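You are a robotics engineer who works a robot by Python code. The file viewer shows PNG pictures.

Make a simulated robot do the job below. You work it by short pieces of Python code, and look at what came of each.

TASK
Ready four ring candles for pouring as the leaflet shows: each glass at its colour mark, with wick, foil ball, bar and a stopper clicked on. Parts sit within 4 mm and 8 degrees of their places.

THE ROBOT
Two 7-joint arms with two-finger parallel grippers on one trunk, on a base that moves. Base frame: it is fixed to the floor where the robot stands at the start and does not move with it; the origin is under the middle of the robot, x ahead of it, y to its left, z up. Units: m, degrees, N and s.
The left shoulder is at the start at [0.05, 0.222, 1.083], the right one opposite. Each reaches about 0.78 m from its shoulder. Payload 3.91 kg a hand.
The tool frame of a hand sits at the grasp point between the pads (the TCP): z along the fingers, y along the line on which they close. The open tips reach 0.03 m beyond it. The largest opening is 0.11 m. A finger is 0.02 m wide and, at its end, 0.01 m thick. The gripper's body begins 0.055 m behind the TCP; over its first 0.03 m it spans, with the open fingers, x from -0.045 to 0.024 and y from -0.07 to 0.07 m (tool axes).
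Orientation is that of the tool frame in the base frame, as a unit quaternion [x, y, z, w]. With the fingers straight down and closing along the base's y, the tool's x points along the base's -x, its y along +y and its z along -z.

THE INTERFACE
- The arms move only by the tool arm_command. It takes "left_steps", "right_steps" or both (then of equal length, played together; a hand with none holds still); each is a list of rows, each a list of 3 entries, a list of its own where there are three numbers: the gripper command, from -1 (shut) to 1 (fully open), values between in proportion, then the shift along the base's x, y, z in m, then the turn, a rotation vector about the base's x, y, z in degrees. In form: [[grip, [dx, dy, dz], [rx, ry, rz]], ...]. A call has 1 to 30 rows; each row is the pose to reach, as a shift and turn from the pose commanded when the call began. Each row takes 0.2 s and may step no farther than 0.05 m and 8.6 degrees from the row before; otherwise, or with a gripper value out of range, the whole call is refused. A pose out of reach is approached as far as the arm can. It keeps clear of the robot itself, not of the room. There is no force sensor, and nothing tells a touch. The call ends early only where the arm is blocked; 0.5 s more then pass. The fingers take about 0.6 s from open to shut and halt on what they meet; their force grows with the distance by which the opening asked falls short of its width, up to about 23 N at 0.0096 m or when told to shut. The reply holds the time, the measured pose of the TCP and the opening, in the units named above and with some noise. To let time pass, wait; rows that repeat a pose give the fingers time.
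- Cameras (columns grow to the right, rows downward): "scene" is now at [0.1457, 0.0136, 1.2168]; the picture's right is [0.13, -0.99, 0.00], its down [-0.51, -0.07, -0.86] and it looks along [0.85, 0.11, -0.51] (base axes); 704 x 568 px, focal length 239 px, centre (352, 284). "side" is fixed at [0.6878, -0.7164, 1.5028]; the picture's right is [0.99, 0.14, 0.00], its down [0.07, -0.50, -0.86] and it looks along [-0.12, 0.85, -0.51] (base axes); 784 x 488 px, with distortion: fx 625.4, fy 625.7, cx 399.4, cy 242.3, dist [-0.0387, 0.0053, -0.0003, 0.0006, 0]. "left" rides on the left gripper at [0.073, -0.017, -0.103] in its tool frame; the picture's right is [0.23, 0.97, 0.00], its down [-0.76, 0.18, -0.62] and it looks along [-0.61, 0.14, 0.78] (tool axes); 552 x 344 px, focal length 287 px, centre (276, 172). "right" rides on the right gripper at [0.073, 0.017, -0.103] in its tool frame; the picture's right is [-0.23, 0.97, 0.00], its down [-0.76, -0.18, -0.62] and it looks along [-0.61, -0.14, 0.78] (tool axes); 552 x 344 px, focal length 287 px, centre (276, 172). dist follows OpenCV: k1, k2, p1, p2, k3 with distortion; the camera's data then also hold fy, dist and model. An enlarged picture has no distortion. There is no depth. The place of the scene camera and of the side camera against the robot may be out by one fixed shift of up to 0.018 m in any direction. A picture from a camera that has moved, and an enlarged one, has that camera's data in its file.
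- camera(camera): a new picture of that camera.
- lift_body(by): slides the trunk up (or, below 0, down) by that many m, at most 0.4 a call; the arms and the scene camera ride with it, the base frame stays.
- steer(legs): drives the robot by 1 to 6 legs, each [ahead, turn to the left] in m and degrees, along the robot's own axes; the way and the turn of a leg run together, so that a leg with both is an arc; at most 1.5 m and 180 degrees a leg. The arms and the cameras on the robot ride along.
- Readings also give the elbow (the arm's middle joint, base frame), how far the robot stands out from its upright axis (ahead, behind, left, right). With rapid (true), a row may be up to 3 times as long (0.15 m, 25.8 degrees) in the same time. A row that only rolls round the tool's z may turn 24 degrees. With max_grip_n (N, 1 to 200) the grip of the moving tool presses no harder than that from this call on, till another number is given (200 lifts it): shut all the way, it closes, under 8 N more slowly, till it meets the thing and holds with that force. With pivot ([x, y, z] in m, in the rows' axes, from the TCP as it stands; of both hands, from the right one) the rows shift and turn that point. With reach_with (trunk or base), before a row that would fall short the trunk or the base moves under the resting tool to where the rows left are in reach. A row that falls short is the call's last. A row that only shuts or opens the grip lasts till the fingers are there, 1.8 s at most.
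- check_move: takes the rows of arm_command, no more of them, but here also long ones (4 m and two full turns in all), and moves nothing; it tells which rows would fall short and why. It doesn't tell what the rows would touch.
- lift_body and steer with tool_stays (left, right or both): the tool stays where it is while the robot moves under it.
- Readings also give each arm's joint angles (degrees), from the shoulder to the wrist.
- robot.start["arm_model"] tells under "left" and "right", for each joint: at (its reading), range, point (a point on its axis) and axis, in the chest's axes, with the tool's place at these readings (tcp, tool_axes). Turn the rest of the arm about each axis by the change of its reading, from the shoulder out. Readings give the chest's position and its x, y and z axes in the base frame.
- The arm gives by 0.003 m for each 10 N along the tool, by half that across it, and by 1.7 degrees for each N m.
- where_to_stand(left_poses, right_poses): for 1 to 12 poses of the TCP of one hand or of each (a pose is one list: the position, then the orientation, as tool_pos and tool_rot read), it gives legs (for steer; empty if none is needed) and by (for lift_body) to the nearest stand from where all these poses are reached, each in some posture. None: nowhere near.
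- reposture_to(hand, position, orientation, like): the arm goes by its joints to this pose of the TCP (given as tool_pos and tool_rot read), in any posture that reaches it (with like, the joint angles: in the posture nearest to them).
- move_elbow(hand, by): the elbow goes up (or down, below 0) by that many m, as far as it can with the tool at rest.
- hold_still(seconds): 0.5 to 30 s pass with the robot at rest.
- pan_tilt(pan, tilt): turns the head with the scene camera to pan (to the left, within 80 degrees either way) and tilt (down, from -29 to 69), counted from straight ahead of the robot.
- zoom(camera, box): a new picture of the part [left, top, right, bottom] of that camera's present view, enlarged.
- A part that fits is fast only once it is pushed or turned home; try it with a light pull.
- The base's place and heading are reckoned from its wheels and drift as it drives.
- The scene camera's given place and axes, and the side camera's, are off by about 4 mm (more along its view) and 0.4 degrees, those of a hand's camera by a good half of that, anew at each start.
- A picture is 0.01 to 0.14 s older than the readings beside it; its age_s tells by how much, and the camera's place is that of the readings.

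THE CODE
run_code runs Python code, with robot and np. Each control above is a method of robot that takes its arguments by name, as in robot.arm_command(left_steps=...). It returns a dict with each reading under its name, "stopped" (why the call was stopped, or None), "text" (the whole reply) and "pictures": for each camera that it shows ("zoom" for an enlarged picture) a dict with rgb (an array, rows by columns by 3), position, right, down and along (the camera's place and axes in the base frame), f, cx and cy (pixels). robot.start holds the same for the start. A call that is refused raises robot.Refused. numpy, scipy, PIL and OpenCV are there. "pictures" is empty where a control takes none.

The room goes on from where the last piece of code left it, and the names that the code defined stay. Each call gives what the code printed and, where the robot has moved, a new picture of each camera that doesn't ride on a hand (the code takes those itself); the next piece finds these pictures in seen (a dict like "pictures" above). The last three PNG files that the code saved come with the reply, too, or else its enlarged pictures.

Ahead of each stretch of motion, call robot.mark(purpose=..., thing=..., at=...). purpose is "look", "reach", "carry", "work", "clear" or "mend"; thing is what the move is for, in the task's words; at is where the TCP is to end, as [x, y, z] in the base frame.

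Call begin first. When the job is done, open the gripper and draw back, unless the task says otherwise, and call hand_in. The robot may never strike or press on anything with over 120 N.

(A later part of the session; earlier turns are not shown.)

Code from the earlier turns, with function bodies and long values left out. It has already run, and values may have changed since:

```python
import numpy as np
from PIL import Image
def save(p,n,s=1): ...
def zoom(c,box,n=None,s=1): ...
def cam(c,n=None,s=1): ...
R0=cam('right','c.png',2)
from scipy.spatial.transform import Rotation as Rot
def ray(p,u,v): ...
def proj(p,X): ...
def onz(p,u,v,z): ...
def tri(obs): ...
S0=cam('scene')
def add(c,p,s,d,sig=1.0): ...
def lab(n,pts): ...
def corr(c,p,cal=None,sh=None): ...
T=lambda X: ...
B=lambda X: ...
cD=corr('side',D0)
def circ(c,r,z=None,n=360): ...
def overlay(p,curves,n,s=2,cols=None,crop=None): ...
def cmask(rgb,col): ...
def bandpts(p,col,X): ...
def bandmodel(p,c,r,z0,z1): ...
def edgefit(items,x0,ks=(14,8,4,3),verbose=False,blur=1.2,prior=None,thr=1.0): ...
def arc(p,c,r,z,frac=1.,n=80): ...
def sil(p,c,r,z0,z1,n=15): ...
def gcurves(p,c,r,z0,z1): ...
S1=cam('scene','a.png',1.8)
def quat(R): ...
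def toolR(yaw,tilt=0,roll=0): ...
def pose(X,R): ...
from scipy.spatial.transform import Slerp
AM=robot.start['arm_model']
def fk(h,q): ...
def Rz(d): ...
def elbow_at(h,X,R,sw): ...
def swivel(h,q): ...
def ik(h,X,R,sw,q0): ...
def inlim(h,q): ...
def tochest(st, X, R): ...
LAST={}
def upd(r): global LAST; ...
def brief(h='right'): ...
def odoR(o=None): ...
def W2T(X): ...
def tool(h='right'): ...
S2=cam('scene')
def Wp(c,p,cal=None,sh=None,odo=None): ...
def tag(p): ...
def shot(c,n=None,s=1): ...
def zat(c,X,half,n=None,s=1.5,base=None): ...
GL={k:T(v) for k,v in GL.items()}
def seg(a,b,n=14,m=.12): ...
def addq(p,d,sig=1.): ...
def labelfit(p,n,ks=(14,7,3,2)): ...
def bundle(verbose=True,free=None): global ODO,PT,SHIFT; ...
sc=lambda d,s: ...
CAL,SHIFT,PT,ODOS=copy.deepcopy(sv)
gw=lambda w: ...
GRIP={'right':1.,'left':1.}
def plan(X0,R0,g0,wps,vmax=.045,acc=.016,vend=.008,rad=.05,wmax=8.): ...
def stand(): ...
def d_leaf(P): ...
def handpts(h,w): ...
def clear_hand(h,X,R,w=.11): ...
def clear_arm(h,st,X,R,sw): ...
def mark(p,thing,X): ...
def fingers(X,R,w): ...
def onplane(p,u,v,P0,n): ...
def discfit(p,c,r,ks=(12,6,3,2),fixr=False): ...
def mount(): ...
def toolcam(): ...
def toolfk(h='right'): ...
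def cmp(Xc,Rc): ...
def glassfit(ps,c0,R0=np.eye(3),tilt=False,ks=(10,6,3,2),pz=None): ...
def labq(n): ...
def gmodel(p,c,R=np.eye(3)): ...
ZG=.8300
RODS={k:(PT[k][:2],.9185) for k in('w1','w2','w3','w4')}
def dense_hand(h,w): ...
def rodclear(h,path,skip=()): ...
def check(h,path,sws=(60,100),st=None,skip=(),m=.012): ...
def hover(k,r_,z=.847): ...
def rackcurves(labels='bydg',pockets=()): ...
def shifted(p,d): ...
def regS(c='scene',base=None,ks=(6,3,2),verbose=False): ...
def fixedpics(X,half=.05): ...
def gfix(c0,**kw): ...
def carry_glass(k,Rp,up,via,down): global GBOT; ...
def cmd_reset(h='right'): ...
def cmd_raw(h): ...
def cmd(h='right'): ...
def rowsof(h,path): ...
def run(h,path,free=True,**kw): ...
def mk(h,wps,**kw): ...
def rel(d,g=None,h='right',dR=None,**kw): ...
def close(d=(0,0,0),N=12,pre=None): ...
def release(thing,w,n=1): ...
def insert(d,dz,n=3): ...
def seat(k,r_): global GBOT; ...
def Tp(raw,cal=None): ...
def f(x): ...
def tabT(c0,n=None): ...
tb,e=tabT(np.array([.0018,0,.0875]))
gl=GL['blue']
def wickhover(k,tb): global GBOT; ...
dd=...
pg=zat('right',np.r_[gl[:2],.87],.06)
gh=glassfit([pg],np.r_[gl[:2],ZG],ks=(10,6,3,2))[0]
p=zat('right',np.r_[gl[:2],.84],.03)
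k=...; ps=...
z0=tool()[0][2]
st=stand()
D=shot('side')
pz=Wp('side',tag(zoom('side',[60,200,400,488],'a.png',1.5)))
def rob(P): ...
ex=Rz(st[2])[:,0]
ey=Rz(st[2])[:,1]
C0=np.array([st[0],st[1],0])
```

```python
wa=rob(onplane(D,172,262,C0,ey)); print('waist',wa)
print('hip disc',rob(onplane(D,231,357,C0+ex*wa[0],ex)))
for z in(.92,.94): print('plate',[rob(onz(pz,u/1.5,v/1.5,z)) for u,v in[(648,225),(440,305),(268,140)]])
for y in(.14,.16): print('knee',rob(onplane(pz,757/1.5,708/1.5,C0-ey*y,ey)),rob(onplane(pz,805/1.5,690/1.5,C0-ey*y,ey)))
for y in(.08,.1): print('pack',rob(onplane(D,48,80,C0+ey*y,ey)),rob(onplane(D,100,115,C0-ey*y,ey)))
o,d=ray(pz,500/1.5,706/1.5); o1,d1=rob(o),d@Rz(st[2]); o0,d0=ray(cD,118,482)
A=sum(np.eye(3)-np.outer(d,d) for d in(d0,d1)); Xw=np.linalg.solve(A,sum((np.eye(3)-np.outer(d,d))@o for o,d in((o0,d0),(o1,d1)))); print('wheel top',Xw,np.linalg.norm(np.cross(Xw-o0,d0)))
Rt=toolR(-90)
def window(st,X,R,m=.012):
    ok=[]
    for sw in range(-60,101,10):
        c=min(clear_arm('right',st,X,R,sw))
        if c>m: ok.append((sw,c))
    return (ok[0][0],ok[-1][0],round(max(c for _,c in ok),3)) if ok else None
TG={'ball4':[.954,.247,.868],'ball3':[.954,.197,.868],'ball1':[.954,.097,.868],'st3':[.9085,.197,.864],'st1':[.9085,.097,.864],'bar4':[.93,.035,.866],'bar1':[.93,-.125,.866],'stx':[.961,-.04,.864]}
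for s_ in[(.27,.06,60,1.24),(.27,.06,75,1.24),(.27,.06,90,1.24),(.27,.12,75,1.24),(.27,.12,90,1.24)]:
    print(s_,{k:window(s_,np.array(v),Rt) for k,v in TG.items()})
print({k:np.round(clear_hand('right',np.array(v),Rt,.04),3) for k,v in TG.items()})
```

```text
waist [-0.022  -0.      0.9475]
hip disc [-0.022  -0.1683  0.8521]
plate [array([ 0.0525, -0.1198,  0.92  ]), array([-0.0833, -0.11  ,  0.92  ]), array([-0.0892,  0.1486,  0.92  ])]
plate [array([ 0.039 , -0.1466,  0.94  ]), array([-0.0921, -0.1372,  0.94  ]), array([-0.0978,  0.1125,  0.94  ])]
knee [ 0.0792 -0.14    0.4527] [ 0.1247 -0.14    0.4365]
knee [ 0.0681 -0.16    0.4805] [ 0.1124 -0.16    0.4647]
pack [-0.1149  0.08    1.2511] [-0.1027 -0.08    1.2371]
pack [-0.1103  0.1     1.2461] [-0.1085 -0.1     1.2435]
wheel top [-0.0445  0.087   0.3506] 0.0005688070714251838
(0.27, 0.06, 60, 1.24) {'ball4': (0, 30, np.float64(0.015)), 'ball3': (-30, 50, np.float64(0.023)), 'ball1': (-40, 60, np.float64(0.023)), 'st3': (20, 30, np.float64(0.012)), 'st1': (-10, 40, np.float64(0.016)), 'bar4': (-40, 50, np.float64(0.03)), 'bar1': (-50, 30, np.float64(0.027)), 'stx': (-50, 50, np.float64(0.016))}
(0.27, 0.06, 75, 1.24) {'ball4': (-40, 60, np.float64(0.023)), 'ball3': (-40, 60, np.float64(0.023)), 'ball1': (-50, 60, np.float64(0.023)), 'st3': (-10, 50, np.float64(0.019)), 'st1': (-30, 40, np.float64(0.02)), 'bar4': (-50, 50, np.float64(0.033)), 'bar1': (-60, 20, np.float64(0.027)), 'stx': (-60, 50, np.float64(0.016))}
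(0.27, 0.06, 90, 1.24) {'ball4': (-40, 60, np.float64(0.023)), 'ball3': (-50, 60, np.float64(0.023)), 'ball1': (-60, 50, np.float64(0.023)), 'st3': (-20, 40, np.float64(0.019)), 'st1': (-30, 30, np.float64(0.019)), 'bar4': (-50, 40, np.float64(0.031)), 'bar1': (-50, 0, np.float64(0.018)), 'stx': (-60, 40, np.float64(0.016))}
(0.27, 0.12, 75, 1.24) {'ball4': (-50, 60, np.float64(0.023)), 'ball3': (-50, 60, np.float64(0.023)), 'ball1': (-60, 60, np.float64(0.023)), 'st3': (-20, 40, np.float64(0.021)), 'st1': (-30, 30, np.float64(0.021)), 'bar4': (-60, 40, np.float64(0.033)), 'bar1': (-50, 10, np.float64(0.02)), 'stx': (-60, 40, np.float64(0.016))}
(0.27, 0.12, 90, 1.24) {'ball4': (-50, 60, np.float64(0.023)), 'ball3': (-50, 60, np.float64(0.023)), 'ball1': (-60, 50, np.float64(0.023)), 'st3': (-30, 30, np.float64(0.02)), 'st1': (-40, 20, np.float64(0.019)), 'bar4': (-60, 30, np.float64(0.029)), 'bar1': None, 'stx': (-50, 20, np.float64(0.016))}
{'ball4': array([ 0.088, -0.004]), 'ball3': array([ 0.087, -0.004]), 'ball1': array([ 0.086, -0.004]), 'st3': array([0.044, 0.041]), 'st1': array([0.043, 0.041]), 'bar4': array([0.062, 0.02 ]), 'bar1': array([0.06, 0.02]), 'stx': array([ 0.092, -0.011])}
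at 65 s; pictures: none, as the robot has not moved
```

```python
def jac(h,q):
    X,R,P,A=fk(h,q); return X,R,np.r_[np.cross(A,X-P).T,A.T]
def simik(h,q,poses,Wt=np.ones(7),n=4):
    q=np.array(q,float);out=[]
    for Xt,Rt_ in poses:
        for i in range(n+2):
            X,R,J=jac(h,q); e=np.r_[Xt-X,Rot.from_matrix(Rt_@R.T).as_rotvec()]/max(1,n-i)
            Jw=J/Wt; q=q+np.degrees(Jw.T@np.linalg.solve(Jw@J.T+1e-6*np.eye(6),e))
        out.append(q.copy())
    return out
def between(qa,qb,n=10):
    Xa,Ra,_,_=fk('right',qa);Xb,Rb,_,_=fk('right',qb);sl=Slerp([0,1],Rot.from_matrix([Ra,Rb]))
    return [(Xa+(Xb-Xa)*t,sl(t).as_matrix()) for t in np.linspace(0,1,n+1)[1:]]
seq=[[107.2,21.6,-69.9,91.0,-71.8,115.2,-103.5],[92.0,90.7,-111.6,82.1,-86.9,70.7,-144.0],[85.0,86.2,-115.5,77.6,-83.3,60.4,-145.4],[81.7,11.4,-103.9,90.0,-98.9,74.5,-94.3],[79.7,10.8,-105.0,87.9,-100.0,73.0,-94.9],[78.7,67.9,-110.8,56.4,-82.1,47.9,-155.9],[97.1,114.7,-107.8,144.1,-112.6,76.7,-127.5],[91.0,29.8,-107.2,123.9,-113.8,78.7,-76.8],[83.5,27.5,-112.3,120.1,-124.0,74.7,-73.8],[81.7,27.5,-113.7,118.8,-126.5,73.3,-73.7],[95.7,121.0,-125.4,115.3,-107.2,64.2,-130.8],[82.5,46.6,-111.7,126.4,-111.3,71.5,-91.1],[81.4,99.7,-121.0,133.2,-118.0,61.3,-109.5],[84.1,69.1,-118.1,136.6,-117.0,69.6,-101.7],[77.7,134.2,-119.5,134.1,-112.3,57.4,-115.7],[76.2,12.9,-93.9,90.5,-103.4,83.1,-81.4]]
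for a,b in zip(seq,seq[1:]):
    q=simik('right',a,between(a,b))[-1]; print('sw from %.0f real %.0f sim %.0f'%(swivel('right',a),swivel('right',b),swivel('right',q)),np.round(q-b))
print(LAST['stands out'])
```

```text
sw from 98 real 75 sim 74 [-23.  -0.  22.   0.   0.  -0.  -0.]
sw from 75 real 65 sim 65 [ 1. -0. -1. -0.  0. -0. -0.]
sw from 65 real 84 sim 83 [ 1. -0. -2. -0.  1. -1.  0.]
sw from 84 real 85 sim 85 [ 0. -0. -0. -0.  0. -0.  0.]
sw from 85 real 64 sim 64 [-1.  0.  2.  0. -1.  0.  0.]
sw from 64 real 89 sim 86 [-6. -1.  5.  0.  0. -2.  1.]
sw from 89 real 81 sim 82 [-1.  0.  1.  0. -0.  1. -0.]
sw from 81 real 81 sim 81 [ 0. -0. -0. -0.  0. -0.  0.]
sw from 81 real 81 sim 81 [ 0. -0. -0. -0.  0. -0.  0.]
sw from 81 real 74 sim 66 [-12.  -4.   6.  -0.   3.  -7.   2.]
sw from 74 real 81 sim 71 [ 11.  -4. -13.  -0.   3.  -9.   3.]
sw from 81 real 69 sim 69 [-1. -0.  1.  0.  0. -0.  0.]
sw from 69 real 77 sim 77 [-0.  0.  0.  0. -0.  0. -0.]
sw from 77 real 63 sim 62 [-2. -1.  1.  0.  0. -1.  1.]
sw from 63 real 95 sim 79 [ 11.  -2. -13.  -0.  10. -11.   2.]
[0.479, 0.293, 0.494, 0.324]
at 65 s; pictures: none, as the robot has not moved
```

```python
def armclear(q,st,h='right'):
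    X,R,P,_=fk(h,q); bk=lambda p:p@Rz(st[2]).T+[st[0],st[1],st[3]]
    S,E,Wr=bk(P[1]),bk(P[3]),bk(P[5]);t=np.linspace(0,1,15)[:,None]
    Q=np.r_[S+t*(E-S),E+t*(Wr-E)];rr=np.r_[np.full(15,.055),np.linspace(.055,.043,15)];rr[14]=.068
    return (d_leaf(Q)-rr).min(),(1.02-Q[:,0]-rr).min(),E
def simpath(q,st,path,label='',h='right',verbose=True,every=0):
    sts=st if isinstance(st,list) else [st]*len(path)
    qs=simik(h,q,[tochest(s,X,R) for s,(X,R,g) in zip(sts,path)])
    ac=np.array([armclear(q_,s,h)[:2] for q_,s in zip(qs,sts)]); hc=np.array([clear_hand(h,X,R,(g+1)*.055) for X,R,g in path]); lim=[inlim(h,q_) for q_ in qs]; sw=[swivel(h,q_) for q_ in qs]
    i=int(np.argmin(lim)); rg=np.array(AM[h]['range']); j=np.argmin(np.minimum(qs[i]-rg[:,0],rg[:,1]-qs[i]))
    if verbose: print('%s: n%d arm leaf %.3f(row %d) wall %.3f hand leaf %.3f wall %.3f lim %.0f(J%d row %d) sw %.0f..%.0f end sw %.0f q'%(label,len(path),ac[:,0].min(),ac[:,0].argmin(),ac[:,1].min(),*hc.min(0),lim[i],j+1,i,min(sw),max(sw),sw[-1]),np.round(qs[-1]))
    return qs[-1],min(ac.min(),hc.min()),lim[i]
def arcst(st,ahead,turn,n=12):
    out=[]
    for t in np.linspace(0,1,n+1)[1:]:
        a=np.radians(turn*t); ch=ahead*t*(np.sinc(a/2/np.pi)); d=np.radians(st[2])+a/2
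        out.append((st[0]+ch*np.cos(d),st[1]+ch*np.sin(d),st[2]+turn*t,st[3]))
    return out
def setsw(q,sw,h='right'):
    X,R,_,_=fk(h,q); s0=swivel(h,q)
    for s in np.linspace(s0,sw,8)[1:]: q=ik(h,X,R,s,q)
    return q
st=stand(); q=LAST['right_joint angles']; X,R=cmd(); Rb=toolR(-30); V=np.array([.68,.25,1.14])
p1=plan(X,R,gw(.02),[(X+[0,0,.06],R,gw(.02),.03),(V,toolR(-15),gw(.034))])
q1,*_=simpath(q,st,p1,'up'); sts=arcst(st,.055,38); st2=sts[-1]; print(np.round(st2,3))
q2,*_=simpath(q1,sts,[p1[-1]]*12,'turn')
bl=np.array([.954,.247,.8695])
p2=plan(*p1[-1],[(bl+[-.01,0,.275],Rb,None,.08),(bl,Rb,None)])
Rp=toolR(-90,15); pl=np.r_[GL['blue'][:2]+[0,-.008],.895]
p3=plan(*p2[-1],[(bl+[-.01,0,.275],Rb,None,.08),([.64,.25,1.145],None,None,.1),(pl+[0,0,.09],Rp,None,.03),(pl,Rp,None)])
for sw in(None,70,60,50,40):
    print('---',sw); qq=q2 if sw is None else setsw(q2,sw)
    q3,*_=simpath(qq,st2,p2,'to ball'); q4,*_=simpath(q3,st2,p3,'to glass')
```

```text
up: n8 arm leaf 0.100(row 0) wall 0.283 hand leaf 0.093 wall 0.278 lim 13(J6 row 7) sw 95..95 end sw 95 q [ 96.  10. -81.  70. -88. 102. -75.]
[ 0.271  0.06  67.902  1.234]
turn: n12 arm leaf 0.088(row 11) wall 0.159 hand leaf 0.106 wall 0.278 lim 9(J6 row 11) sw 96..99 end sw 99 q [ 94.  76. -74. 125. -77. 106. -47.]
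--- None
to ball: n14 arm leaf 0.000(row 13) wall 0.023 hand leaf 0.020 wall -0.008 lim 7(J6 row 4) sw 75..103 end sw 75 q [ 64.  66. -87.  54. -86.  67. -95.]
to glass: n20 arm leaf 0.010(row 0) wall 0.024 hand leaf 0.023 wall -0.007 lim 1(J6 row 10) sw 77..103 end sw 87 q [  67.   59.  -98.  125. -106.   85.   47.]
--- 70
to ball: n14 arm leaf 0.028(row 13) wall 0.023 hand leaf 0.020 wall -0.008 lim -15(J3 row 3) sw 38..76 end sw 38 q [  95.   58. -148.   54.  -49.   51. -102.]
to glass: n20 arm leaf 0.039(row 0) wall 0.024 hand leaf 0.023 wall -0.007 lim -17(J3 row 9) sw 30..69 end sw 30 q [ 116.   24. -163.  125.  -81.   34.   50.]
--- 60
to ball: n14 arm leaf 0.029(row 13) wall 0.023 hand leaf 0.020 wall -0.008 lim -26(J3 row 3) sw 35..65 end sw 35 q [  96.   56. -153.   54.  -45.   50. -104.]
to glass: n20 arm leaf 0.040(row 0) wall 0.024 hand leaf 0.023 wall -0.007 lim -27(J3 row 9) sw 13..60 end sw 13 q [ 119.    9. -172.  125.  -64.   20.   40.]
--- 50
to ball: n14 arm leaf 0.030(row 13) wall 0.023 hand leaf 0.020 wall -0.008 lim -33(J3 row 3) sw 31..54 end sw 31 q [  97.   55. -157.   54.  -41.   48. -105.]
to glass: n20 arm leaf 0.041(row 0) wall 0.024 hand leaf 0.023 wall -0.007 lim -34(J3 row 8) sw 4..52 end sw 4 q [ 120.    1. -177.  125.  -43.   13.   22.]
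--- 40
to ball: n14 arm leaf 0.030(row 13) wall 0.023 hand leaf 0.020 wall -0.008 lim -39(J3 row 3) sw 27..45 end sw 27 q [  99.   53. -162.   54.  -35.   47. -107.]
to glass: n20 arm leaf 0.042(row 0) wall 0.024 hand leaf 0.023 wall -0.007 lim -41(J3 row 8) sw -1..43 end sw -1 q [ 120.   -3. -179.  125.  -24.   11.    5.]
at 65 s; pictures: none, as the robot has not moved
```

```python
def handpts(h,w):
    P=[];sg=1 if h=='right' else -1
    for z in np.linspace(-.055,.026,6):
        for x in(-.01,.01):
            for y in(-1,1): P.append([x,y*(w/2+(.01 if z>.005 else .015)),z,0])
    for z in(-.055,-.085,-.115):
        for x in(-.026,0,.026):
            for y in np.linspace(-.07,.07,7): P.append([x,y,z,0])
        for y in(-.03,0,.03): P.append([-.046,y,z-.01,0])
    P+=[[.083,.02*sg,-.115,.028],[.05,.01*sg,-.135,.02],[0,0,-.135,.045],[0,0,-.16,.042],[0,0,-.19,.05]]
    return np.array(P)
ZTOP=1.145
def over_to(X,R,g,tgt,Rt,gt,lift=.06,V=None):
    """from the rack, over the leaflet, down to tgt"""
    V=np.array([.66,(X[1]*.6+tgt[1]*.4),ZTOP-.01]) if V is None else V
    w=[(X+[0,0,lift],R,g,.03)] if lift else []
    if np.linalg.norm(V-X)>.02: w.append((V,None,None,.1))
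    return plan(X,R,g,w+[(np.array([min(tgt[0],.945),tgt[1],ZTOP]),Rt,gt,.06),(np.array(tgt),Rt,gt)],vend=.006)
def back_to(X,R,g,tgt,Rt,down=.06,V=None):
    V=np.array([.66,(X[1]*.4+tgt[1]*.6),ZTOP]) if V is None else V
    return plan(X,R,g,[(np.array([min(X[0],.945),X[1],ZTOP+.005]),R,None,.06),(V,None,None,.1),(np.array(tgt)+[0,0,down],Rt,None,.03),(np.array(tgt),Rt,None)],vend=.005)
gb=GL['blue']
for H in(73,80):
    sts=arcst(st,.048,0,3); sts+=arcst(sts[-1],0,H-st[2],9); st2=sts[-1]; print('=====',np.round(st2,3))
    q2,*_=simpath(q1,sts,[p1[-1]]*12,'turn')
    for sw in(90,85,80):
        print('---',sw); qq=setsw(q2,sw)
        a=over_to(*p1[-1],bl,toolR(-25),gw(.034),0,V); qq,*_=simpath(qq,st2,a,'to ball')
        a=back_to(*a[-1],pl,toolR(-90,15),.08); qq,*_=simpath(qq,st2,a,'to glass')
        a=over_to(*a[-1],[.93,.035,.866],toolR(-90),1.,.08); qq,*_=simpath(qq,st2,a,'to bar')
        a=back_to(*a[-1],[*gb[:2],.925],toolR(-90)); qq,*_=simpath(qq,st2,a,'to glass')
        a=over_to(*a[-1],[.9085,.097,.864],toolR(-90),gw(.028),.04); qq,*_=simpath(qq,st2,a,'to stopper')
        a=back_to(*a[-1],[*gb[:2],.935],toolR(-60),.04); qq,*_=simpath(qq,st2,a,'to glass')
```

```text
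===== [ 0.277  0.043 73.     1.234]
turn: n12 arm leaf 0.085(row 11) wall 0.150 hand leaf 0.108 wall 0.288 lim 9(J6 row 11) sw 95..100 end sw 100 q [ 94.  81. -73. 126. -77. 106. -45.]
--- 90
to ball: n14 arm leaf 0.030(row 13) wall 0.023 hand leaf 0.025 wall 0.012 lim 6(J3 row 10) sw 47..97 end sw 47 q [  93.   67. -139.   58.  -60.   53. -102.]
to glass: n20 arm leaf 0.040(row 0) wall 0.024 hand leaf 0.028 wall 0.012 lim 4(J3 row 19) sw 50..96 end sw 58 q [ 103.   49. -143.  126.  -95.   59.   54.]
to bar: n21 arm leaf -0.052(row 18) wall 0.047 hand leaf 0.024 wall 0.020 lim -25(J6 row 10) sw 59..137 end sw 122 q [ 150.  135. -132.   84. -129.   93.  -54.]
to glass: n21 arm leaf -0.052(row 1) wall 0.047 hand leaf 0.031 wall 0.020 lim -25(J6 row 9) sw 60..138 end sw 60 q [ 113.   57. -148.  137. -112.   55.   64.]
to stopper: n19 arm leaf -0.053(row 16) wall 0.068 hand leaf 0.019 wall 0.041 lim -18(J6 row 9) sw 61..132 end sw 118 q [ 154.  131. -144.   88. -126.   91.  -42.]
to glass: n19 arm leaf -0.051(row 0) wall 0.068 hand leaf 0.019 wall 0.042 lim -18(J6 row 8) sw 60..132 end sw 60 q [ 116.   57. -150.  138. -110.   55.   33.]
--- 85
to ball: n14 arm leaf 0.032(row 13) wall 0.023 hand leaf 0.025 wall 0.012 lim -5(J3 row 9) sw 42..94 end sw 42 q [  97.   65. -147.   58.  -55.   51. -103.]
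to glass: n20 arm leaf 0.042(row 0) wall 0.024 hand leaf 0.028 wall 0.012 lim -6(J3 row 3) sw 45..92 end sw 49 q [ 110.   43. -152.  126.  -91.   51.   54.]
to bar: n21 arm leaf -0.052(row 20) wall 0.047 hand leaf 0.024 wall 0.020 lim -35(J6 row 9) sw 50..145 end sw 132 q [ 157.  140. -129.   84. -136.   98.  -58.]
to glass: n21 arm leaf -0.053(row 1) wall 0.047 hand leaf 0.031 wall 0.020 lim -66(J3 row 20) sw 108..147 end sw 114 q [ 191.  122. -213.  137. -125.  100.   40.]
to stopper: n19 arm leaf -0.054(row 16) wall 0.068 hand leaf 0.019 wall 0.041 lim -65(J3 row 0) sw 107..139 end sw 128 q [ 159.  136. -141.   88. -133.   96.  -46.]
to glass: n19 arm leaf -0.051(row 1) wall 0.068 hand leaf 0.019 wall 0.042 lim -25(J6 row 8) sw 54..138 end sw 54 q [ 121.   52. -156.  138. -109.   50.   36.]
--- 80
to ball: n14 arm leaf 0.033(row 13) wall 0.023 hand leaf 0.025 wall 0.012 lim -13(J3 row 4) sw 40..91 end sw 40 q [  98.   64. -150.   58.  -52.   50. -104.]
to glass: n20 arm leaf 0.044(row 0) wall 0.024 hand leaf 0.028 wall 0.012 lim -16(J3 row 9) sw 42..86 end sw 43 q [ 113.   38. -157.  126.  -89.   45.   54.]
to bar: n21 arm leaf 0.021(row 20) wall 0.047 hand leaf 0.024 wall 0.020 lim -132(J3 row 20) sw 44..71 end sw 44 q [ 229.   77. -279.   84.  -71.   43.  -44.]
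to glass: n21 arm leaf 0.028(row 0) wall 0.047 hand leaf 0.031 wall 0.020 lim -130(J3 row 0) sw 47..78 end sw 53 q [ 118.   51. -156.  137. -112.   49.   67.]
to stopper: n19 arm leaf 0.010(row 18) wall 0.068 hand leaf 0.019 wall 0.041 lim -115(J3 row 18) sw 50..80 end sw 50 q [ 217.   82. -262.   88.  -79.   45.  -31.]
to glass: n19 arm leaf -0.028(row 16) wall 0.068 hand leaf 0.019 wall 0.042 lim -114(J3 row 0) sw 51..112 end sw 112 q [ 195.  120. -216.  138. -122.  100.   12.]
===== [ 0.277  0.043 80.     1.234]
turn: n12 arm leaf 0.081(row 11) wall 0.151 hand leaf 0.108 wall 0.288 lim 8(J6 row 11) sw 95..101 end sw 101 q [ 95.  93. -72. 131. -75. 107. -45.]
--- 90
to ball: n14 arm leaf 0.010(row 13) wall 0.023 hand leaf 0.025 wall 0.012 lim 16(J4 row 0) sw 72..90 end sw 72 q [ 24.  81. -49.  63. -86.  64. -97.]
to glass: n20 arm leaf -0.029(row 19) wall 0.024 hand leaf 0.028 wall 0.012 lim -1(J6 row 13) sw 72..108 end sw 106 q [   9.   63.  -36.  131. -117.  101.   43.]
to bar: n21 arm leaf -0.029(row 0) wall 0.047 hand leaf 0.024 wall 0.020 lim -3(J4 row 4) sw 46..107 end sw 46 q [  69.  112. -119.   84.  -72.   44.  -48.]
to glass: n21 arm leaf -0.009(row 20) wall 0.047 hand leaf 0.031 wall 0.020 lim -8(J4 row 15) sw 48..96 end sw 96 q [   4.   74.  -32.  142. -122.   86.   48.]
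to stopper: n19 arm leaf -0.002(row 0) wall 0.068 hand leaf 0.019 wall 0.041 lim -6(J4 row 3) sw 42..96 end sw 42 q [  49.  106. -102.   89.  -73.   40.  -35.]
to glass: n19 arm leaf -0.002(row 18) wall 0.068 hand leaf 0.019 wall 0.042 lim -6(J4 row 14) sw 44..95 end sw 95 q [   7.   76.  -33.  143. -120.   86.   19.]
--- 85
to ball: n14 arm leaf 0.009(row 13) wall 0.023 hand leaf 0.025 wall 0.012 lim 16(J4 row 0) sw 73..87 end sw 74 q [ 20.  81. -45.  63. -87.  65. -97.]
to glass: n20 arm leaf 0.021(row 0) wall 0.024 hand leaf 0.028 wall 0.012 lim 0(J1 row 19) sw 47..88 end sw 47 q [-66. 130.  20. 131. -97.  49.  59.]
to bar: n21 arm leaf 0.019(row 20) wall 0.047 hand leaf 0.024 wall 0.020 lim -3(J4 row 4) sw 44..69 end sw 44 q [  66.  112. -118.   84.  -71.   43.  -48.]
to glass: n21 arm leaf -0.023(row 20) wall 0.047 hand leaf 0.031 wall 0.020 lim -8(J4 row 15) sw 46..102 end sw 102 q [  -5.   69.  -22.  142. -124.   91.   45.]
to stopper: n19 arm leaf -0.020(row 0) wall 0.068 hand leaf 0.019 wall 0.041 lim -6(J4 row 3) sw 42..102 end sw 42 q [  48.  106. -101.   89.  -73.   39.  -36.]
to glass: n19 arm leaf -0.008(row 18) wall 0.068 hand leaf 0.019 wall 0.042 lim -6(J4 row 14) sw 44..97 end sw 97 q [   3.   74.  -29.  143. -120.   88.   18.]
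--- 80
to ball: n14 arm leaf 0.007(row 13) wall 0.023 hand leaf 0.025 wall 0.012 lim 16(J4 row 0) sw 73..84 end sw 75 q [ 18.  80. -41.  63. -88.  65. -97.]
to glass: n20 arm leaf 0.019(row 0) wall 0.024 hand leaf 0.028 wall 0.012 lim 2(J1 row 19) sw 44..84 end sw 44 q [-64. 132.  17. 131. -96.  46.  59.]
to bar: n21 arm leaf 0.020(row 20) wall 0.047 hand leaf 0.024 wall 0.020 lim -3(J4 row 4) sw 42..67 end sw 42 q [  64.  111. -116.   84.  -69.   42.  -49.]
to glass: n21 arm leaf 0.027(row 0) wall 0.047 hand leaf 0.031 wall 0.020 lim -8(J4 row 15) sw 45..68 end sw 58 q [ -57.  115.   17.  142. -117.   54.   67.]
to stopper: n19 arm leaf 0.014(row 18) wall 0.068 hand leaf 0.019 wall 0.041 lim -6(J4 row 3) sw 41..69 end sw 41 q [  47.  106. -100.   89.  -72.   39.  -36.]
to glass: n19 arm leaf -0.015(row 18) wall 0.068 hand leaf 0.019 wall 0.042 lim -6(J4 row 14) sw 43..99 end sw 99 q [  -0.   73.  -25.  143. -121.   90.   17.]
at 65 s; pictures: none, as the robot has not moved
```

```python
def simik(h,q,poses,n=5):
    q=np.array(q,float);out=[];rg=np.array(AM[h]['range'])
    for Xt,Rt_ in poses:
        for i in range(n+2):
            X,R,J=jac(h,q); e=np.r_[Xt-X,Rot.from_matrix(Rt_@R.T).as_rotvec()]/max(1,n-i); fr=np.ones(7,bool); dq=np.zeros(7)
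            for _ in range(3):
                Jf=J*fr; dq=np.where(fr,0,dq); dq=dq+Jf.T@np.linalg.solve(Jf@Jf.T+1e-5*np.eye(6),e-J@dq)
                qn=q+np.degrees(dq); bad=fr&((qn<rg[:,0])|(qn>rg[:,1]))
                if not bad.any(): break
                dq[bad]=np.radians(np.clip(qn,rg[:,0],rg[:,1])-q)[bad]; fr&=~bad
            q=np.clip(q+np.degrees(dq),rg[:,0],rg[:,1])
        out.append(q.copy())
    return out
def simpath(q,st,path,label='',h='right',verbose=True):
    sts=st if isinstance(st,list) else [st]*len(path); ps=[tochest(s,X,R) for s,(X,R,g) in zip(sts,path)]
    qs=simik(h,q,ps); err=max(np.linalg.norm(fk(h,q_)[0]-p_[0]) for q_,p_ in zip(qs,ps))
    ac=np.array([armclear(q_,s,h)[:2] for q_,s in zip(qs,sts)]); hc=np.array([clear_hand(h,X,R,(g+1)*.055) for X,R,g in path]); lim=[inlim(h,q_) for q_ in qs]; sw=[swivel(h,q_) for q_ in qs]
    i=int(np.argmin(lim)); rg=np.array(AM[h]['range']); j=np.argmin(np.minimum(qs[i]-rg[:,0],rg[:,1]-qs[i])); sg=min(abs(q_[1]-90) for q_ in qs)
    if verbose: print('%-10s n%d arm %.3f(r%d) %.3f hand %.3f %.3f lim %.0f(J%d r%d) sing %.0f err %.3f sw %.0f..%.0f end %.0f'%(label,len(path),ac[:,0].min(),ac[:,0].argmin(),ac[:,1].min(),*hc.min(0),lim[i],j+1,i,sg,err,min(sw),max(sw),sw[-1]),np.round(qs[-1]))
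    return qs[-1],min(ac.min(),hc.min()),lim[i]
def fam2(st,X,R,sw): return ik('right',*tochest(st,X,R),sw,[0,120,-20,100,-60,60,-40])
for st2 in[(.275,0,80,1.235)]:
    for sw in(60,45,30):
        print('---',st2,sw); qq=fam2(st2,V,toolR(-15),sw); print(np.round(qq))
        a=over_to(V,toolR(-15),0,bl,toolR(-25),gw(.034),0,V); qq,*_=simpath(qq,st2,a,'to ball')
        a=back_to(*a[-1],pl,toolR(-90,15),.08); qq,*_=simpath(qq,st2,a,'to glass')
        a=over_to(*a[-1],[.93,.035,.866],toolR(-90),1.,.08); qq,*_=simpath(qq,st2,a,'to bar')
        a=back_to(*a[-1],[*gb[:2],.925],toolR(-90)); qq,*_=simpath(qq,st2,a,'to glass')
        a=over_to(*a[-1],[.9085,.097,.864],toolR(-90),gw(.028),.04); qq,*_=simpath(qq,st2,a,'to stopper')
        a=back_to(*a[-1],[*gb[:2],.935],toolR(-60),.04); qq,*_=simpath(qq,st2,a,'to glass')
```

```text
--- (0.275, 0, 80, 1.235) 60
[  3. 124.  -2. 123. -60.  73. -58.]
to ball    n14 arm 0.054(r11) 0.014 hand 0.025 0.012 lim 0(J1 r11) sing 17 err 0.044 sw 6..65 end 22 [ -66.  119.    1.   59.  -34.   42. -109.]
to glass   n20 arm 0.053(r0) 0.020 hand 0.028 0.012 lim 0(J1 r0) sing 15 err 0.024 sw 31..73 end 31 [-62. 147.  13. 123. -78.  35.  49.]
to bar     n21 arm 0.025(r20) 0.047 hand 0.024 0.020 lim 1(J2 r0) sing 15 err 0.000 sw 32..60 end 38 [  46.  105. -101.   83.  -64.   39.  -46.]
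to glass   n21 arm 0.033(r0) 0.047 hand 0.031 0.020 lim 0(J4 r14) sing 18 err 0.001 sw 38..61 end 38 [ -53.  137.   10.  135. -108.   35.   71.]
to stopper n19 arm 0.015(r18) 0.068 hand 0.019 0.041 lim 2(J4 r3) sing 11 err 0.000 sw 38..58 end 42 [ 29. 101. -81.  87. -71.  40. -32.]
to glass   n19 arm 0.022(r0) 0.068 hand 0.019 0.042 lim 2(J4 r14) sing 13 err 0.000 sw 43..59 end 45 [ -51.  132.   13.  136. -105.   41.   37.]
--- (0.275, 0, 80, 1.235) 45
[  1. 137.  -8. 123. -50.  62. -66.]
to ball    n14 arm 0.052(r13) 0.015 hand 0.025 0.012 lim 0(J1 r11) sing 22 err 0.049 sw 15..51 end 15 [ -66.  124.   -6.   60.  -22.   41. -116.]
to glass   n20 arm 0.059(r0) 0.016 hand 0.028 0.012 lim 0(J1 r0) sing 32 err 0.034 sw 14..32 end 31 [-62. 147.  13. 123. -78.  35.  49.]
to bar     n21 arm 0.025(r20) 0.047 hand 0.024 0.020 lim 1(J2 r0) sing 15 err 0.000 sw 32..60 end 38 [  46.  105. -101.   83.  -64.   39.  -46.]
to glass   n21 arm 0.033(r0) 0.047 hand 0.031 0.020 lim 0(J4 r14) sing 18 err 0.001 sw 38..61 end 38 [ -53.  137.   10.  135. -108.   35.   71.]
to stopper n19 arm 0.015(r18) 0.068 hand 0.019 0.041 lim 2(J4 r3) sing 11 err 0.000 sw 38..58 end 42 [ 29. 101. -81.  87. -71.  40. -32.]
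to glass   n19 arm 0.022(r0) 0.068 hand 0.019 0.042 lim 2(J4 r14) sing 13 err 0.000 sw 43..59 end 45 [ -51.  132.   13.  136. -105.   41.   37.]
--- (0.275, 0, 80, 1.235) 30
[ -2. 150. -14. 123. -37.  53. -78.]
to ball    n14 arm 0.054(r11) -0.002 hand 0.025 0.012 lim 0(J1 r12) sing 17 err 0.093 sw -2..42 end 42 [-66. 107.  17.  56. -63.  43. -92.]
to glass   n20 arm 0.061(r0) 0.014 hand 0.028 0.012 lim 0(J1 r0) sing 16 err 0.044 sw 31..69 end 31 [-62. 147.  13. 123. -78.  35.  49.]
to bar     n21 arm 0.025(r20) 0.047 hand 0.024 0.020 lim 1(J2 r0) sing 15 err 0.000 sw 32..60 end 38 [  46.  105. -101.   83.  -64.   39.  -46.]
to glass   n21 arm 0.033(r0) 0.047 hand 0.031 0.020 lim 0(J4 r14) sing 18 err 0.001 sw 38..61 end 38 [ -53.  137.   10.  135. -108.   35.   71.]
to stopper n19 arm 0.015(r18) 0.068 hand 0.019 0.041 lim 2(J4 r3) sing 11 err 0.000 sw 38..58 end 42 [ 29. 101. -81.  87. -71.  40. -32.]
to glass   n19 arm 0.022(r0) 0.068 hand 0.019 0.042 lim 2(J4 r14) sing 13 err 0.000 sw 43..59 end 45 [ -51.  132.   13.  136. -105.   41.   37.]
at 65 s; pictures: none, as the robot has not moved
```

```python
st=stand(); q=LAST['right_joint angles']; X,R=cmd(); V=np.array([.70,.16,1.14])
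p1=mk('right',[(X+[0,0,.07],R,gw(.02),.025),(V,toolR(-20),gw(.036))])
q1,*_=simpath(q,st,p1,'up')
legs=[[.055,0],[0,50],[-.048,0]]; sts=[];s_=st
for a,b in legs: sts+=arcst(s_,a,b,8); s_=sts[-1]
print(np.round(s_,3)); q2,*_=simpath(q1,sts,[p1[-1]]*len(sts),'turn')
bl=np.array([.954,.097,.8695])
if check('right',p1,skip=('blue',)):
    mark('reach','foil ball',bl)
    if run('right',p1):
        brief()
        r=upd(robot.steer(legs=legs,tool_stays='right')); print(r['text'])
        STAND=2; ODOS[2]=ODOS[1].copy(); ODO=ODOS[2]; cmd_reset(); brief(); print(stand())
```

```text
up         n9 arm 0.100(r0) 0.267 hand 0.090 0.267 lim 12(J6 r8) sing 62 err 0.000 sw 95..96 end 96 [ 95.  28. -80.  88. -86. 103. -69.]
[ 0.275 -0.001 79.902  1.234]
turn       n24 arm 0.073(r15) 0.164 hand 0.090 0.267 lim 4(J4 r15) sing 2 err 0.000 sw 96..105 end 102 [ 96. 105. -72. 134. -74. 108. -49.]
rows 9 hand leaf 0.090 wall 0.267 | sw60 leaf 0.170 wall 0.277 | sw100 leaf 0.095 wall 0.266 | {'w2': 0.392, 'w3': 0.45, 'w4': 0.554} | every row is in reach
t 67.0 stop None right X [0.7005 0.1595 1.1403] grip 0.0357 q [95.3, 28.3, -79.4, 88.0, -85.4, 103.2, -69.6] sw 96 elb [ 0.6846 -0.1203  1.2621] chest z 1.2347
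t: 70.1
left_tool_pos: [0.2803, 0.6453, 1.2463]
left_tool_rot: [-0.423, 0.906, 0.0, 0.001]
left_grip_width: 0.1101
left_joint angles: [-29.5, 135.8, 40.7, 91.1, 128.7, -90.6, 28.8]
left_elbow: [0.0184, 0.5298, 1.421]
right_tool_pos: [0.5986, 0.3906, 1.1401]
right_tool_rot: [-0.004, 1.0, 0.0, -0.002]
right_grip_width: 0.0357
right_joint angles: [95.0, 31.3, -78.5, 96.8, -83.8, 103.4, -63.8]
right_elbow: [0.7051, 0.1316, 1.2621]
trunk travel left (down, up): [-0.476, 0.006]
robot x, y, heading: [0.2312, 0.1181, 49.8]
stands out: [0.5, 0.293, 0.494, 0.425]
chest position: [0.2298, 0.1233, 1.2335]
chest axes: [[0.6424, 0.7664, 0.0], [-0.7664, 0.6424, 0.0], [0.0, 0.0, 1.0]]
head pan, tilt: [-29.9, 50.1]
stopped in leg 1: the robot was blocked (the scanner: something stands in the base's way); the commanded pose is now the measured one
t 70.1 stop stopped in leg 1: the robot was blocked (the scanner: something stands in the base's way); the commanded pose is now the measured one right X [0.6989 0.1578 1.1397] grip 0.0357 q [95.0, 31.3, -78.5, 96.8, -83.8, 103.4, -63.8] sw 96 elb [ 0.7099 -0.122   1.2617] chest z 1.2335
(np.float64(0.26066506472339585), np.float64(0.03353513944580774), np.float64(29.702312757295648), np.float64(1.2330904010071493))
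at 70 s; pictures: scene, side
```

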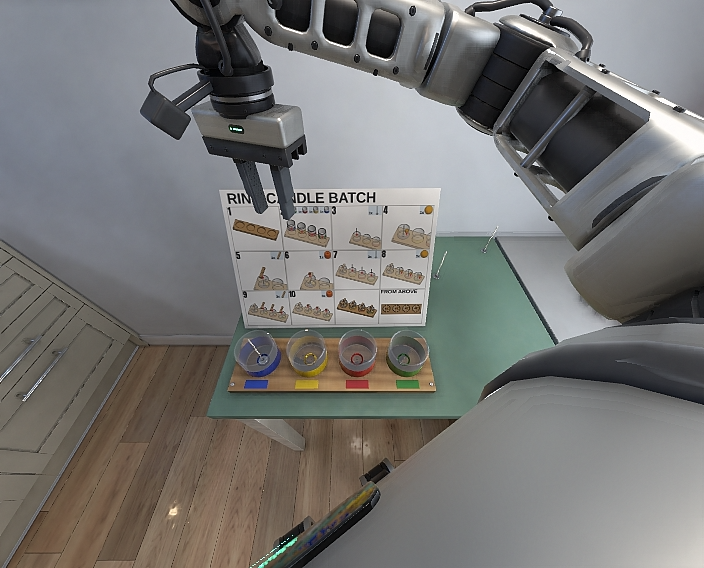

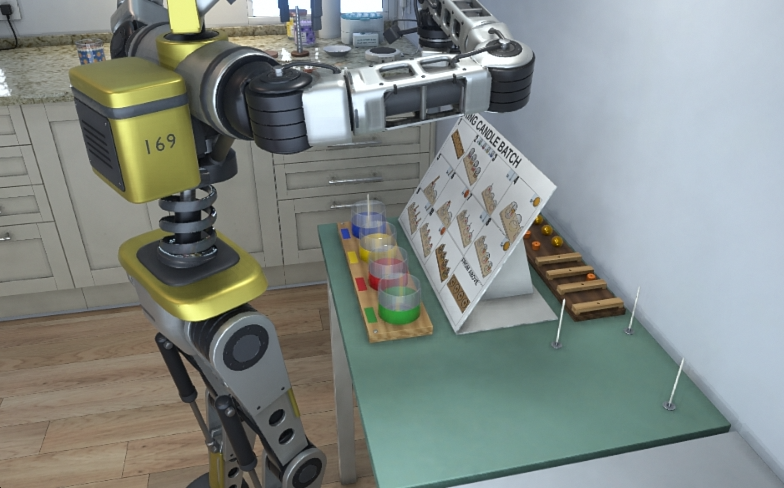

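```python
S0['stand']=0;S1['stand']=0;S2['stand']=1;R0['stand']=0
w0,w1_,w2_=Wp('scene',S0),Wp('scene',S1),Wp('scene',S2)
Image.fromarray(S2['rgb'][380:450,260:460]).resize((1200,420),Image.LANCZOS).save('a.png')
for z in(.2,.3,.35,.4,.5): print(z,onz(w0,396/1.8,826/1.8,z),onz(w1_,524/1.8,466/1.8,z),onz(w1_,808/1.8,482/1.8,z),onz(w2_,380,408.5,z))
print('leg',onz(w2_,297,444,0),onz(w2_,303,436,0),onz(w1_,543/1.8,556/1.8,0))
for s_ in[(.255,0,80,1.24),(.255,0,90,1.24),(.275,0,80,1.24)]:
    print(s_,{k:window(s_,np.array(v),Rt,.005) for k,v in TG.items()})
```

```text
0.2 [0.6659 0.3227 0.2   ] [0.6745 0.3025 0.2   ] [ 0.678  -0.4222  0.2   ] [ 0.5995 -0.0898  0.2   ]
0.3 [0.6144 0.2858 0.3   ] [0.6153 0.2689 0.3   ] [ 0.6185 -0.3795  0.3   ] [ 0.5785 -0.079   0.3   ]
0.35 [0.5886 0.2673 0.35  ] [0.5858 0.2521 0.35  ] [ 0.5888 -0.3582  0.35  ] [ 0.5681 -0.0735  0.35  ]
0.4 [0.5628 0.2489 0.4   ] [0.5562 0.2353 0.4   ] [ 0.559  -0.3368  0.4   ] [ 0.5576 -0.0681  0.4   ]
0.5 [0.5113 0.2119 0.5   ] [0.4971 0.2017 0.5   ] [ 0.4995 -0.2941  0.5   ] [ 0.5366 -0.0573  0.5   ]
leg [0.4943 0.2825 0.    ] [0.5256 0.2589 0.    ] [0.5034 0.2636 0.    ]
(0.255, 0, 80, 1.24) {'ball4': (-30, 50, np.float64(0.017)), 'ball3': (-40, 60, np.float64(0.023)), 'ball1': (-50, 60, np.float64(0.023)), 'st3': (-10, 50, np.float64(0.012)), 'st1': (-30, 40, np.float64(0.015)), 'bar4': (-50, 50, np.float64(0.029)), 'bar1': (-60, 40, np.float64(0.023)), 'stx': (-60, 50, np.float64(0.016))}
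(0.255, 0, 90, 1.24) {'ball4': (-30, 60, np.float64(0.023)), 'ball3': (-40, 60, np.float64(0.023)), 'ball1': (-50, 60, np.float64(0.023)), 'st3': (-10, 50, np.float64(0.013)), 'st1': (-30, 40, np.float64(0.015)), 'bar4': (-50, 50, np.float64(0.027)), 'bar1': (-50, 20, np.float64(0.018)), 'stx': (-60, 50, np.float64(0.016))}
(0.275, 0, 80, 1.24) {'ball4': (-40, 70, np.float64(0.023)), 'ball3': (-50, 70, np.float64(0.023)), 'ball1': (-60, 70, np.float64(0.023)), 'st3': (-20, 60, np.float64(0.018)), 'st1': (-30, 50, np.float64(0.021)), 'bar4': (-50, 60, np.float64(0.035)), 'bar1': (-60, 50, np.float64(0.031)), 'stx': (-60, 60, np.float64(0.016))}
at 70 s; pictures: a.png
```

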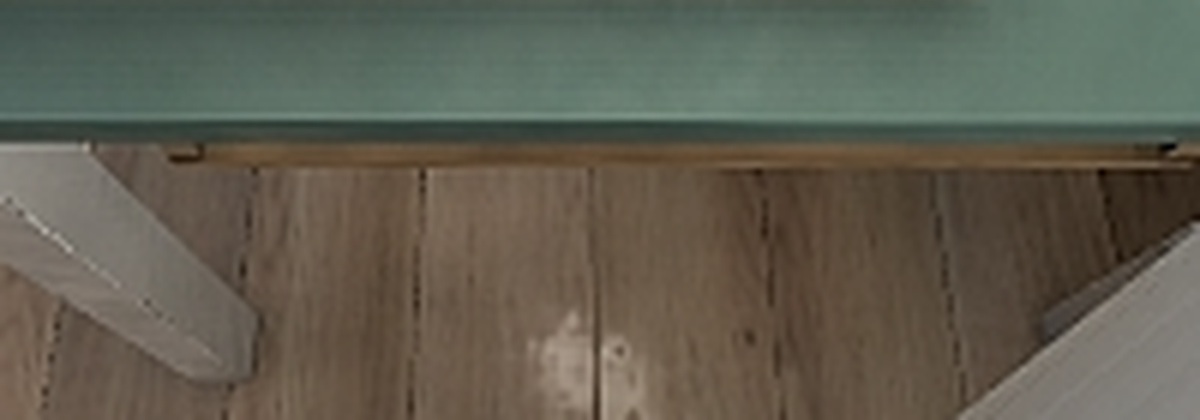

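```python
st=stand(); q=LAST['right_joint angles']; P=(*cmd(),GRIP['right'])
legs=[[0,78],[-.058,-23]]; sts=[];s_=st
for a,b in legs: sts+=arcst(s_,a,b,16); s_=sts[-1]
print(np.round(s_,3)); q2,c,l=simpath(q,sts,[P]*len(sts),'turn')
if c>.03:
    r=upd(robot.steer(legs=legs,tool_stays='right')); print(r['text'][-420:])
    cmd_reset(); brief(); print(stand())
```

```text
[ 0.267 -0.024 84.702  1.233]
turn       n32 arm 0.081(r11) 0.183 hand 0.091 0.267 lim 0(J2 r13) sing 4 err 0.077 sw 97..110 end 101 [ 91. 111. -68. 132. -74. 107. -52.]
h: 0.0357
right_joint angles: [99.1, 130.0, -68.5, 137.4, -72.0, 113.3, -61.9]
right_elbow: [0.706, 0.1364, 1.2107]
trunk travel left (down, up): [-0.473, 0.009]
robot x, y, heading: [0.2306, 0.1234, 107.3]
stands out: [0.478, 0.293, 0.494, 0.528]
chest position: [0.2282, 0.1232, 1.2309]
chest axes: [[-0.2916, 0.9565, 0.0], [-0.9565, -0.2916, 0.0001], [0.0001, 0.0, 1.0]]
head pan, tilt: [-29.9, 50.1]
cut short: leg 1
t 79.0 stop None right X [0.7023 0.1456 1.1397] grip 0.0357 q [99.1, 130.0, -68.5, 137.4, -72.0, 113.3, -61.9] sw 108 elb [ 0.7124 -0.1178  1.2103] chest z 1.2309
(np.float64(0.2591281295474694), np.float64(0.03399102349356539), np.float64(87.20231275729564), np.float64(1.2304904010071493))
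at 79 s; pictures: scene, side
```

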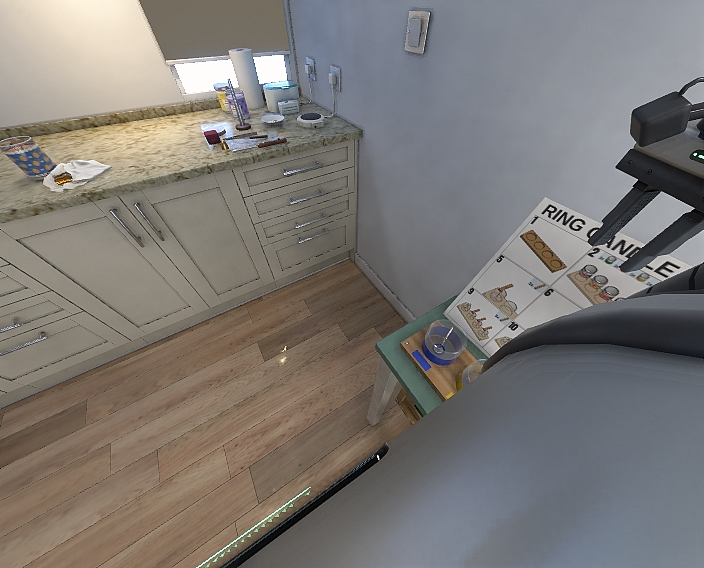

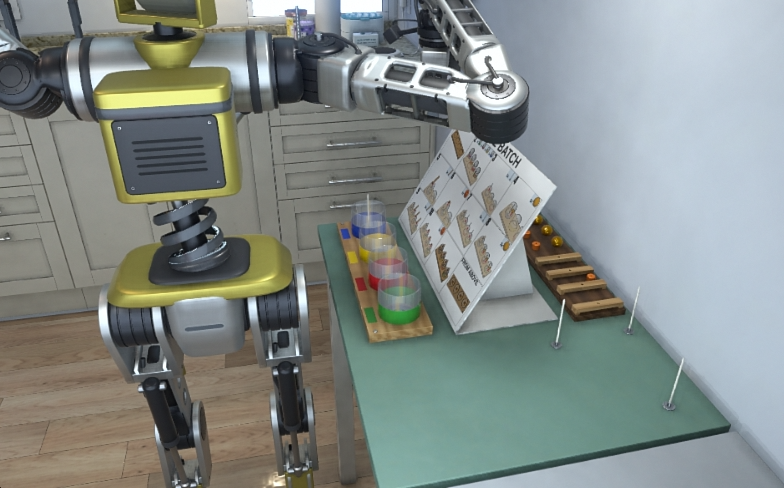

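```python
r=upd(robot.steer(legs=[[-.06,0]])); print(r['stopped']); cmd_reset(); brief(); st=stand(); print(np.round(st,4))
q=LAST['right_joint angles']; X,R=cmd()
for sw in(70,60,50):
    qq=setsw(q,sw); print('sw',sw,np.round(qq),armclear(qq,st)[2])
    a=over_to(X,R,0,bl,toolR(-25),gw(.034),0,X); qq,*_=simpath(qq,st,a,'to ball')
    a=back_to(*a[-1],pl,toolR(-90,15),.08); qq,*_=simpath(qq,st,a,'to glass')
    a=over_to(*a[-1],[.93,.035,.866],toolR(-90),1.,.08); qq,*_=simpath(qq,st,a,'to bar')
    a=back_to(*a[-1],[*gb[:2],.925],toolR(-90)); qq,*_=simpath(qq,st,a,'to glass')
    a=over_to(*a[-1],[.9085,.097,.864],toolR(-90),gw(.028),.04); qq,*_=simpath(qq,st,a,'to stopper')
b=shot('scene'); p=zat('scene',GL['blue']+[-.02,0,.02],.09,base=b); overlay(p,rackcurves('by')+gmodel(p,GL['blue']),'a.png',1.5)
pr=shot('right'); overlay(pr,rackcurves('bydg')+[seg(PT['lTL'],PT['lTR'],40,0),seg(PT['lBL'],PT['lBR'],40,0),seg(PT['lBR'],PT['lTR'],40,0),seg(PT['lBL'],PT['lTL'],40,0)],'b.png',2)
```

```text
None
t 80.3 stop None right X [0.6981 0.086  1.1399] grip 0.0357 q [99.1, 130.0, -68.5, 137.4, -72.0, 113.3, -61.9] sw 108 elb [ 0.7108 -0.173   1.2125] chest z 1.2313
[ 0.2561 -0.0263 87.0023  1.2309]
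sw 70 [ 58. 147. -56. 137. -61.  80. -76.] [ 0.6456 -0.1952  1.3681]
to ball    n14 arm 0.028(r13) 0.023 hand 0.024 0.012 lim 1(J2 r0) sing 10 err 0.000 sw 42..71 end 42 [  54.  100. -106.   67.  -58.   48. -115.]
to glass   n21 arm 0.036(r0) 0.024 hand 0.029 0.012 lim 6(J1 r20) sing 12 err 0.000 sw 45..72 end 46 [-60. 125.  15. 122. -86.  49.  46.]
to bar     n21 arm 0.016(r20) 0.047 hand 0.024 0.020 lim 6(J2 r9) sing 20 err 0.000 sw 41..65 end 41 [  64.  110. -118.   77.  -63.   43.  -50.]
to glass   n21 arm 0.024(r0) 0.047 hand 0.031 0.020 lim 2(J4 r15) sing 8 err 0.000 sw 43..76 end 62 [ -47.  107.   12.  134. -107.   56.   55.]
to stopper n19 arm 0.009(r18) 0.068 hand 0.019 0.041 lim 4(J4 r3) sing 6 err 0.000 sw 40..77 end 40 [  47.  104. -100.   81.  -64.   41.  -39.]
sw 60 [ 49. 152. -55. 137. -56.  72. -81.] [ 0.6236 -0.1821  1.4066]
to ball    n14 arm 0.028(r13) 0.023 hand 0.024 0.012 lim 1(J2 r0) sing 10 err 0.000 sw 42..71 end 42 [  54.  100. -106.   67.  -58.   48. -115.]
to glass   n21 arm 0.036(r0) 0.024 hand 0.029 0.012 lim 6(J1 r20) sing 12 err 0.000 sw 45..72 end 45 [-60. 125.  15. 122. -86.  49.  46.]
to bar     n21 arm 0.016(r20) 0.047 hand 0.024 0.020 lim 6(J2 r9) sing 20 err 0.000 sw 41..65 end 41 [  64.  110. -118.   77.  -62.   43.  -50.]
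to glass   n21 arm 0.024(r0) 0.047 hand 0.031 0.020 lim 2(J4 r15) sing 11 err 0.000 sw 43..72 end 61 [ -47.  108.   12.  134. -107.   56.   55.]
to stopper n19 arm 0.009(r18) 0.068 hand 0.019 0.041 lim 4(J4 r3) sing 9 err 0.000 sw 40..74 end 40 [  46.  104. -100.   81.  -64.   41.  -39.]
sw 50 [ 41. 158. -56. 137. -51.  65. -87.] [ 0.6009 -0.1618  1.4414]
to ball    n14 arm 0.028(r13) 0.023 hand 0.024 0.012 lim 1(J2 r0) sing 10 err 0.000 sw 42..71 end 42 [  54.  100. -106.   67.  -58.   48. -115.]
to glass   n21 arm 0.036(r0) 0.024 hand 0.029 0.012 lim 6(J1 r20) sing 12 err 0.000 sw 45..72 end 45 [-60. 125.  15. 122. -86.  49.  46.]
to bar     n21 arm 0.016(r20) 0.047 hand 0.024 0.020 lim 6(J2 r9) sing 20 err 0.000 sw 41..65 end 41 [  64.  110. -118.   77.  -62.   43.  -50.]
to glass   n21 arm 0.024(r0) 0.047 hand 0.031 0.020 lim 2(J4 r15) sing 10 err 0.000 sw 43..74 end 61 [ -47.  108.   12.  134. -107.   56.   55.]
to stopper n19 arm 0.009(r18) 0.068 hand 0.019 0.041 lim 4(J4 r3) sing 7 err 0.000 sw 40..75 end 40 [  46.  104. -100.   81.  -64.   41.  -39.]
at 80 s; pictures: scene, side, a.png, b.png
```

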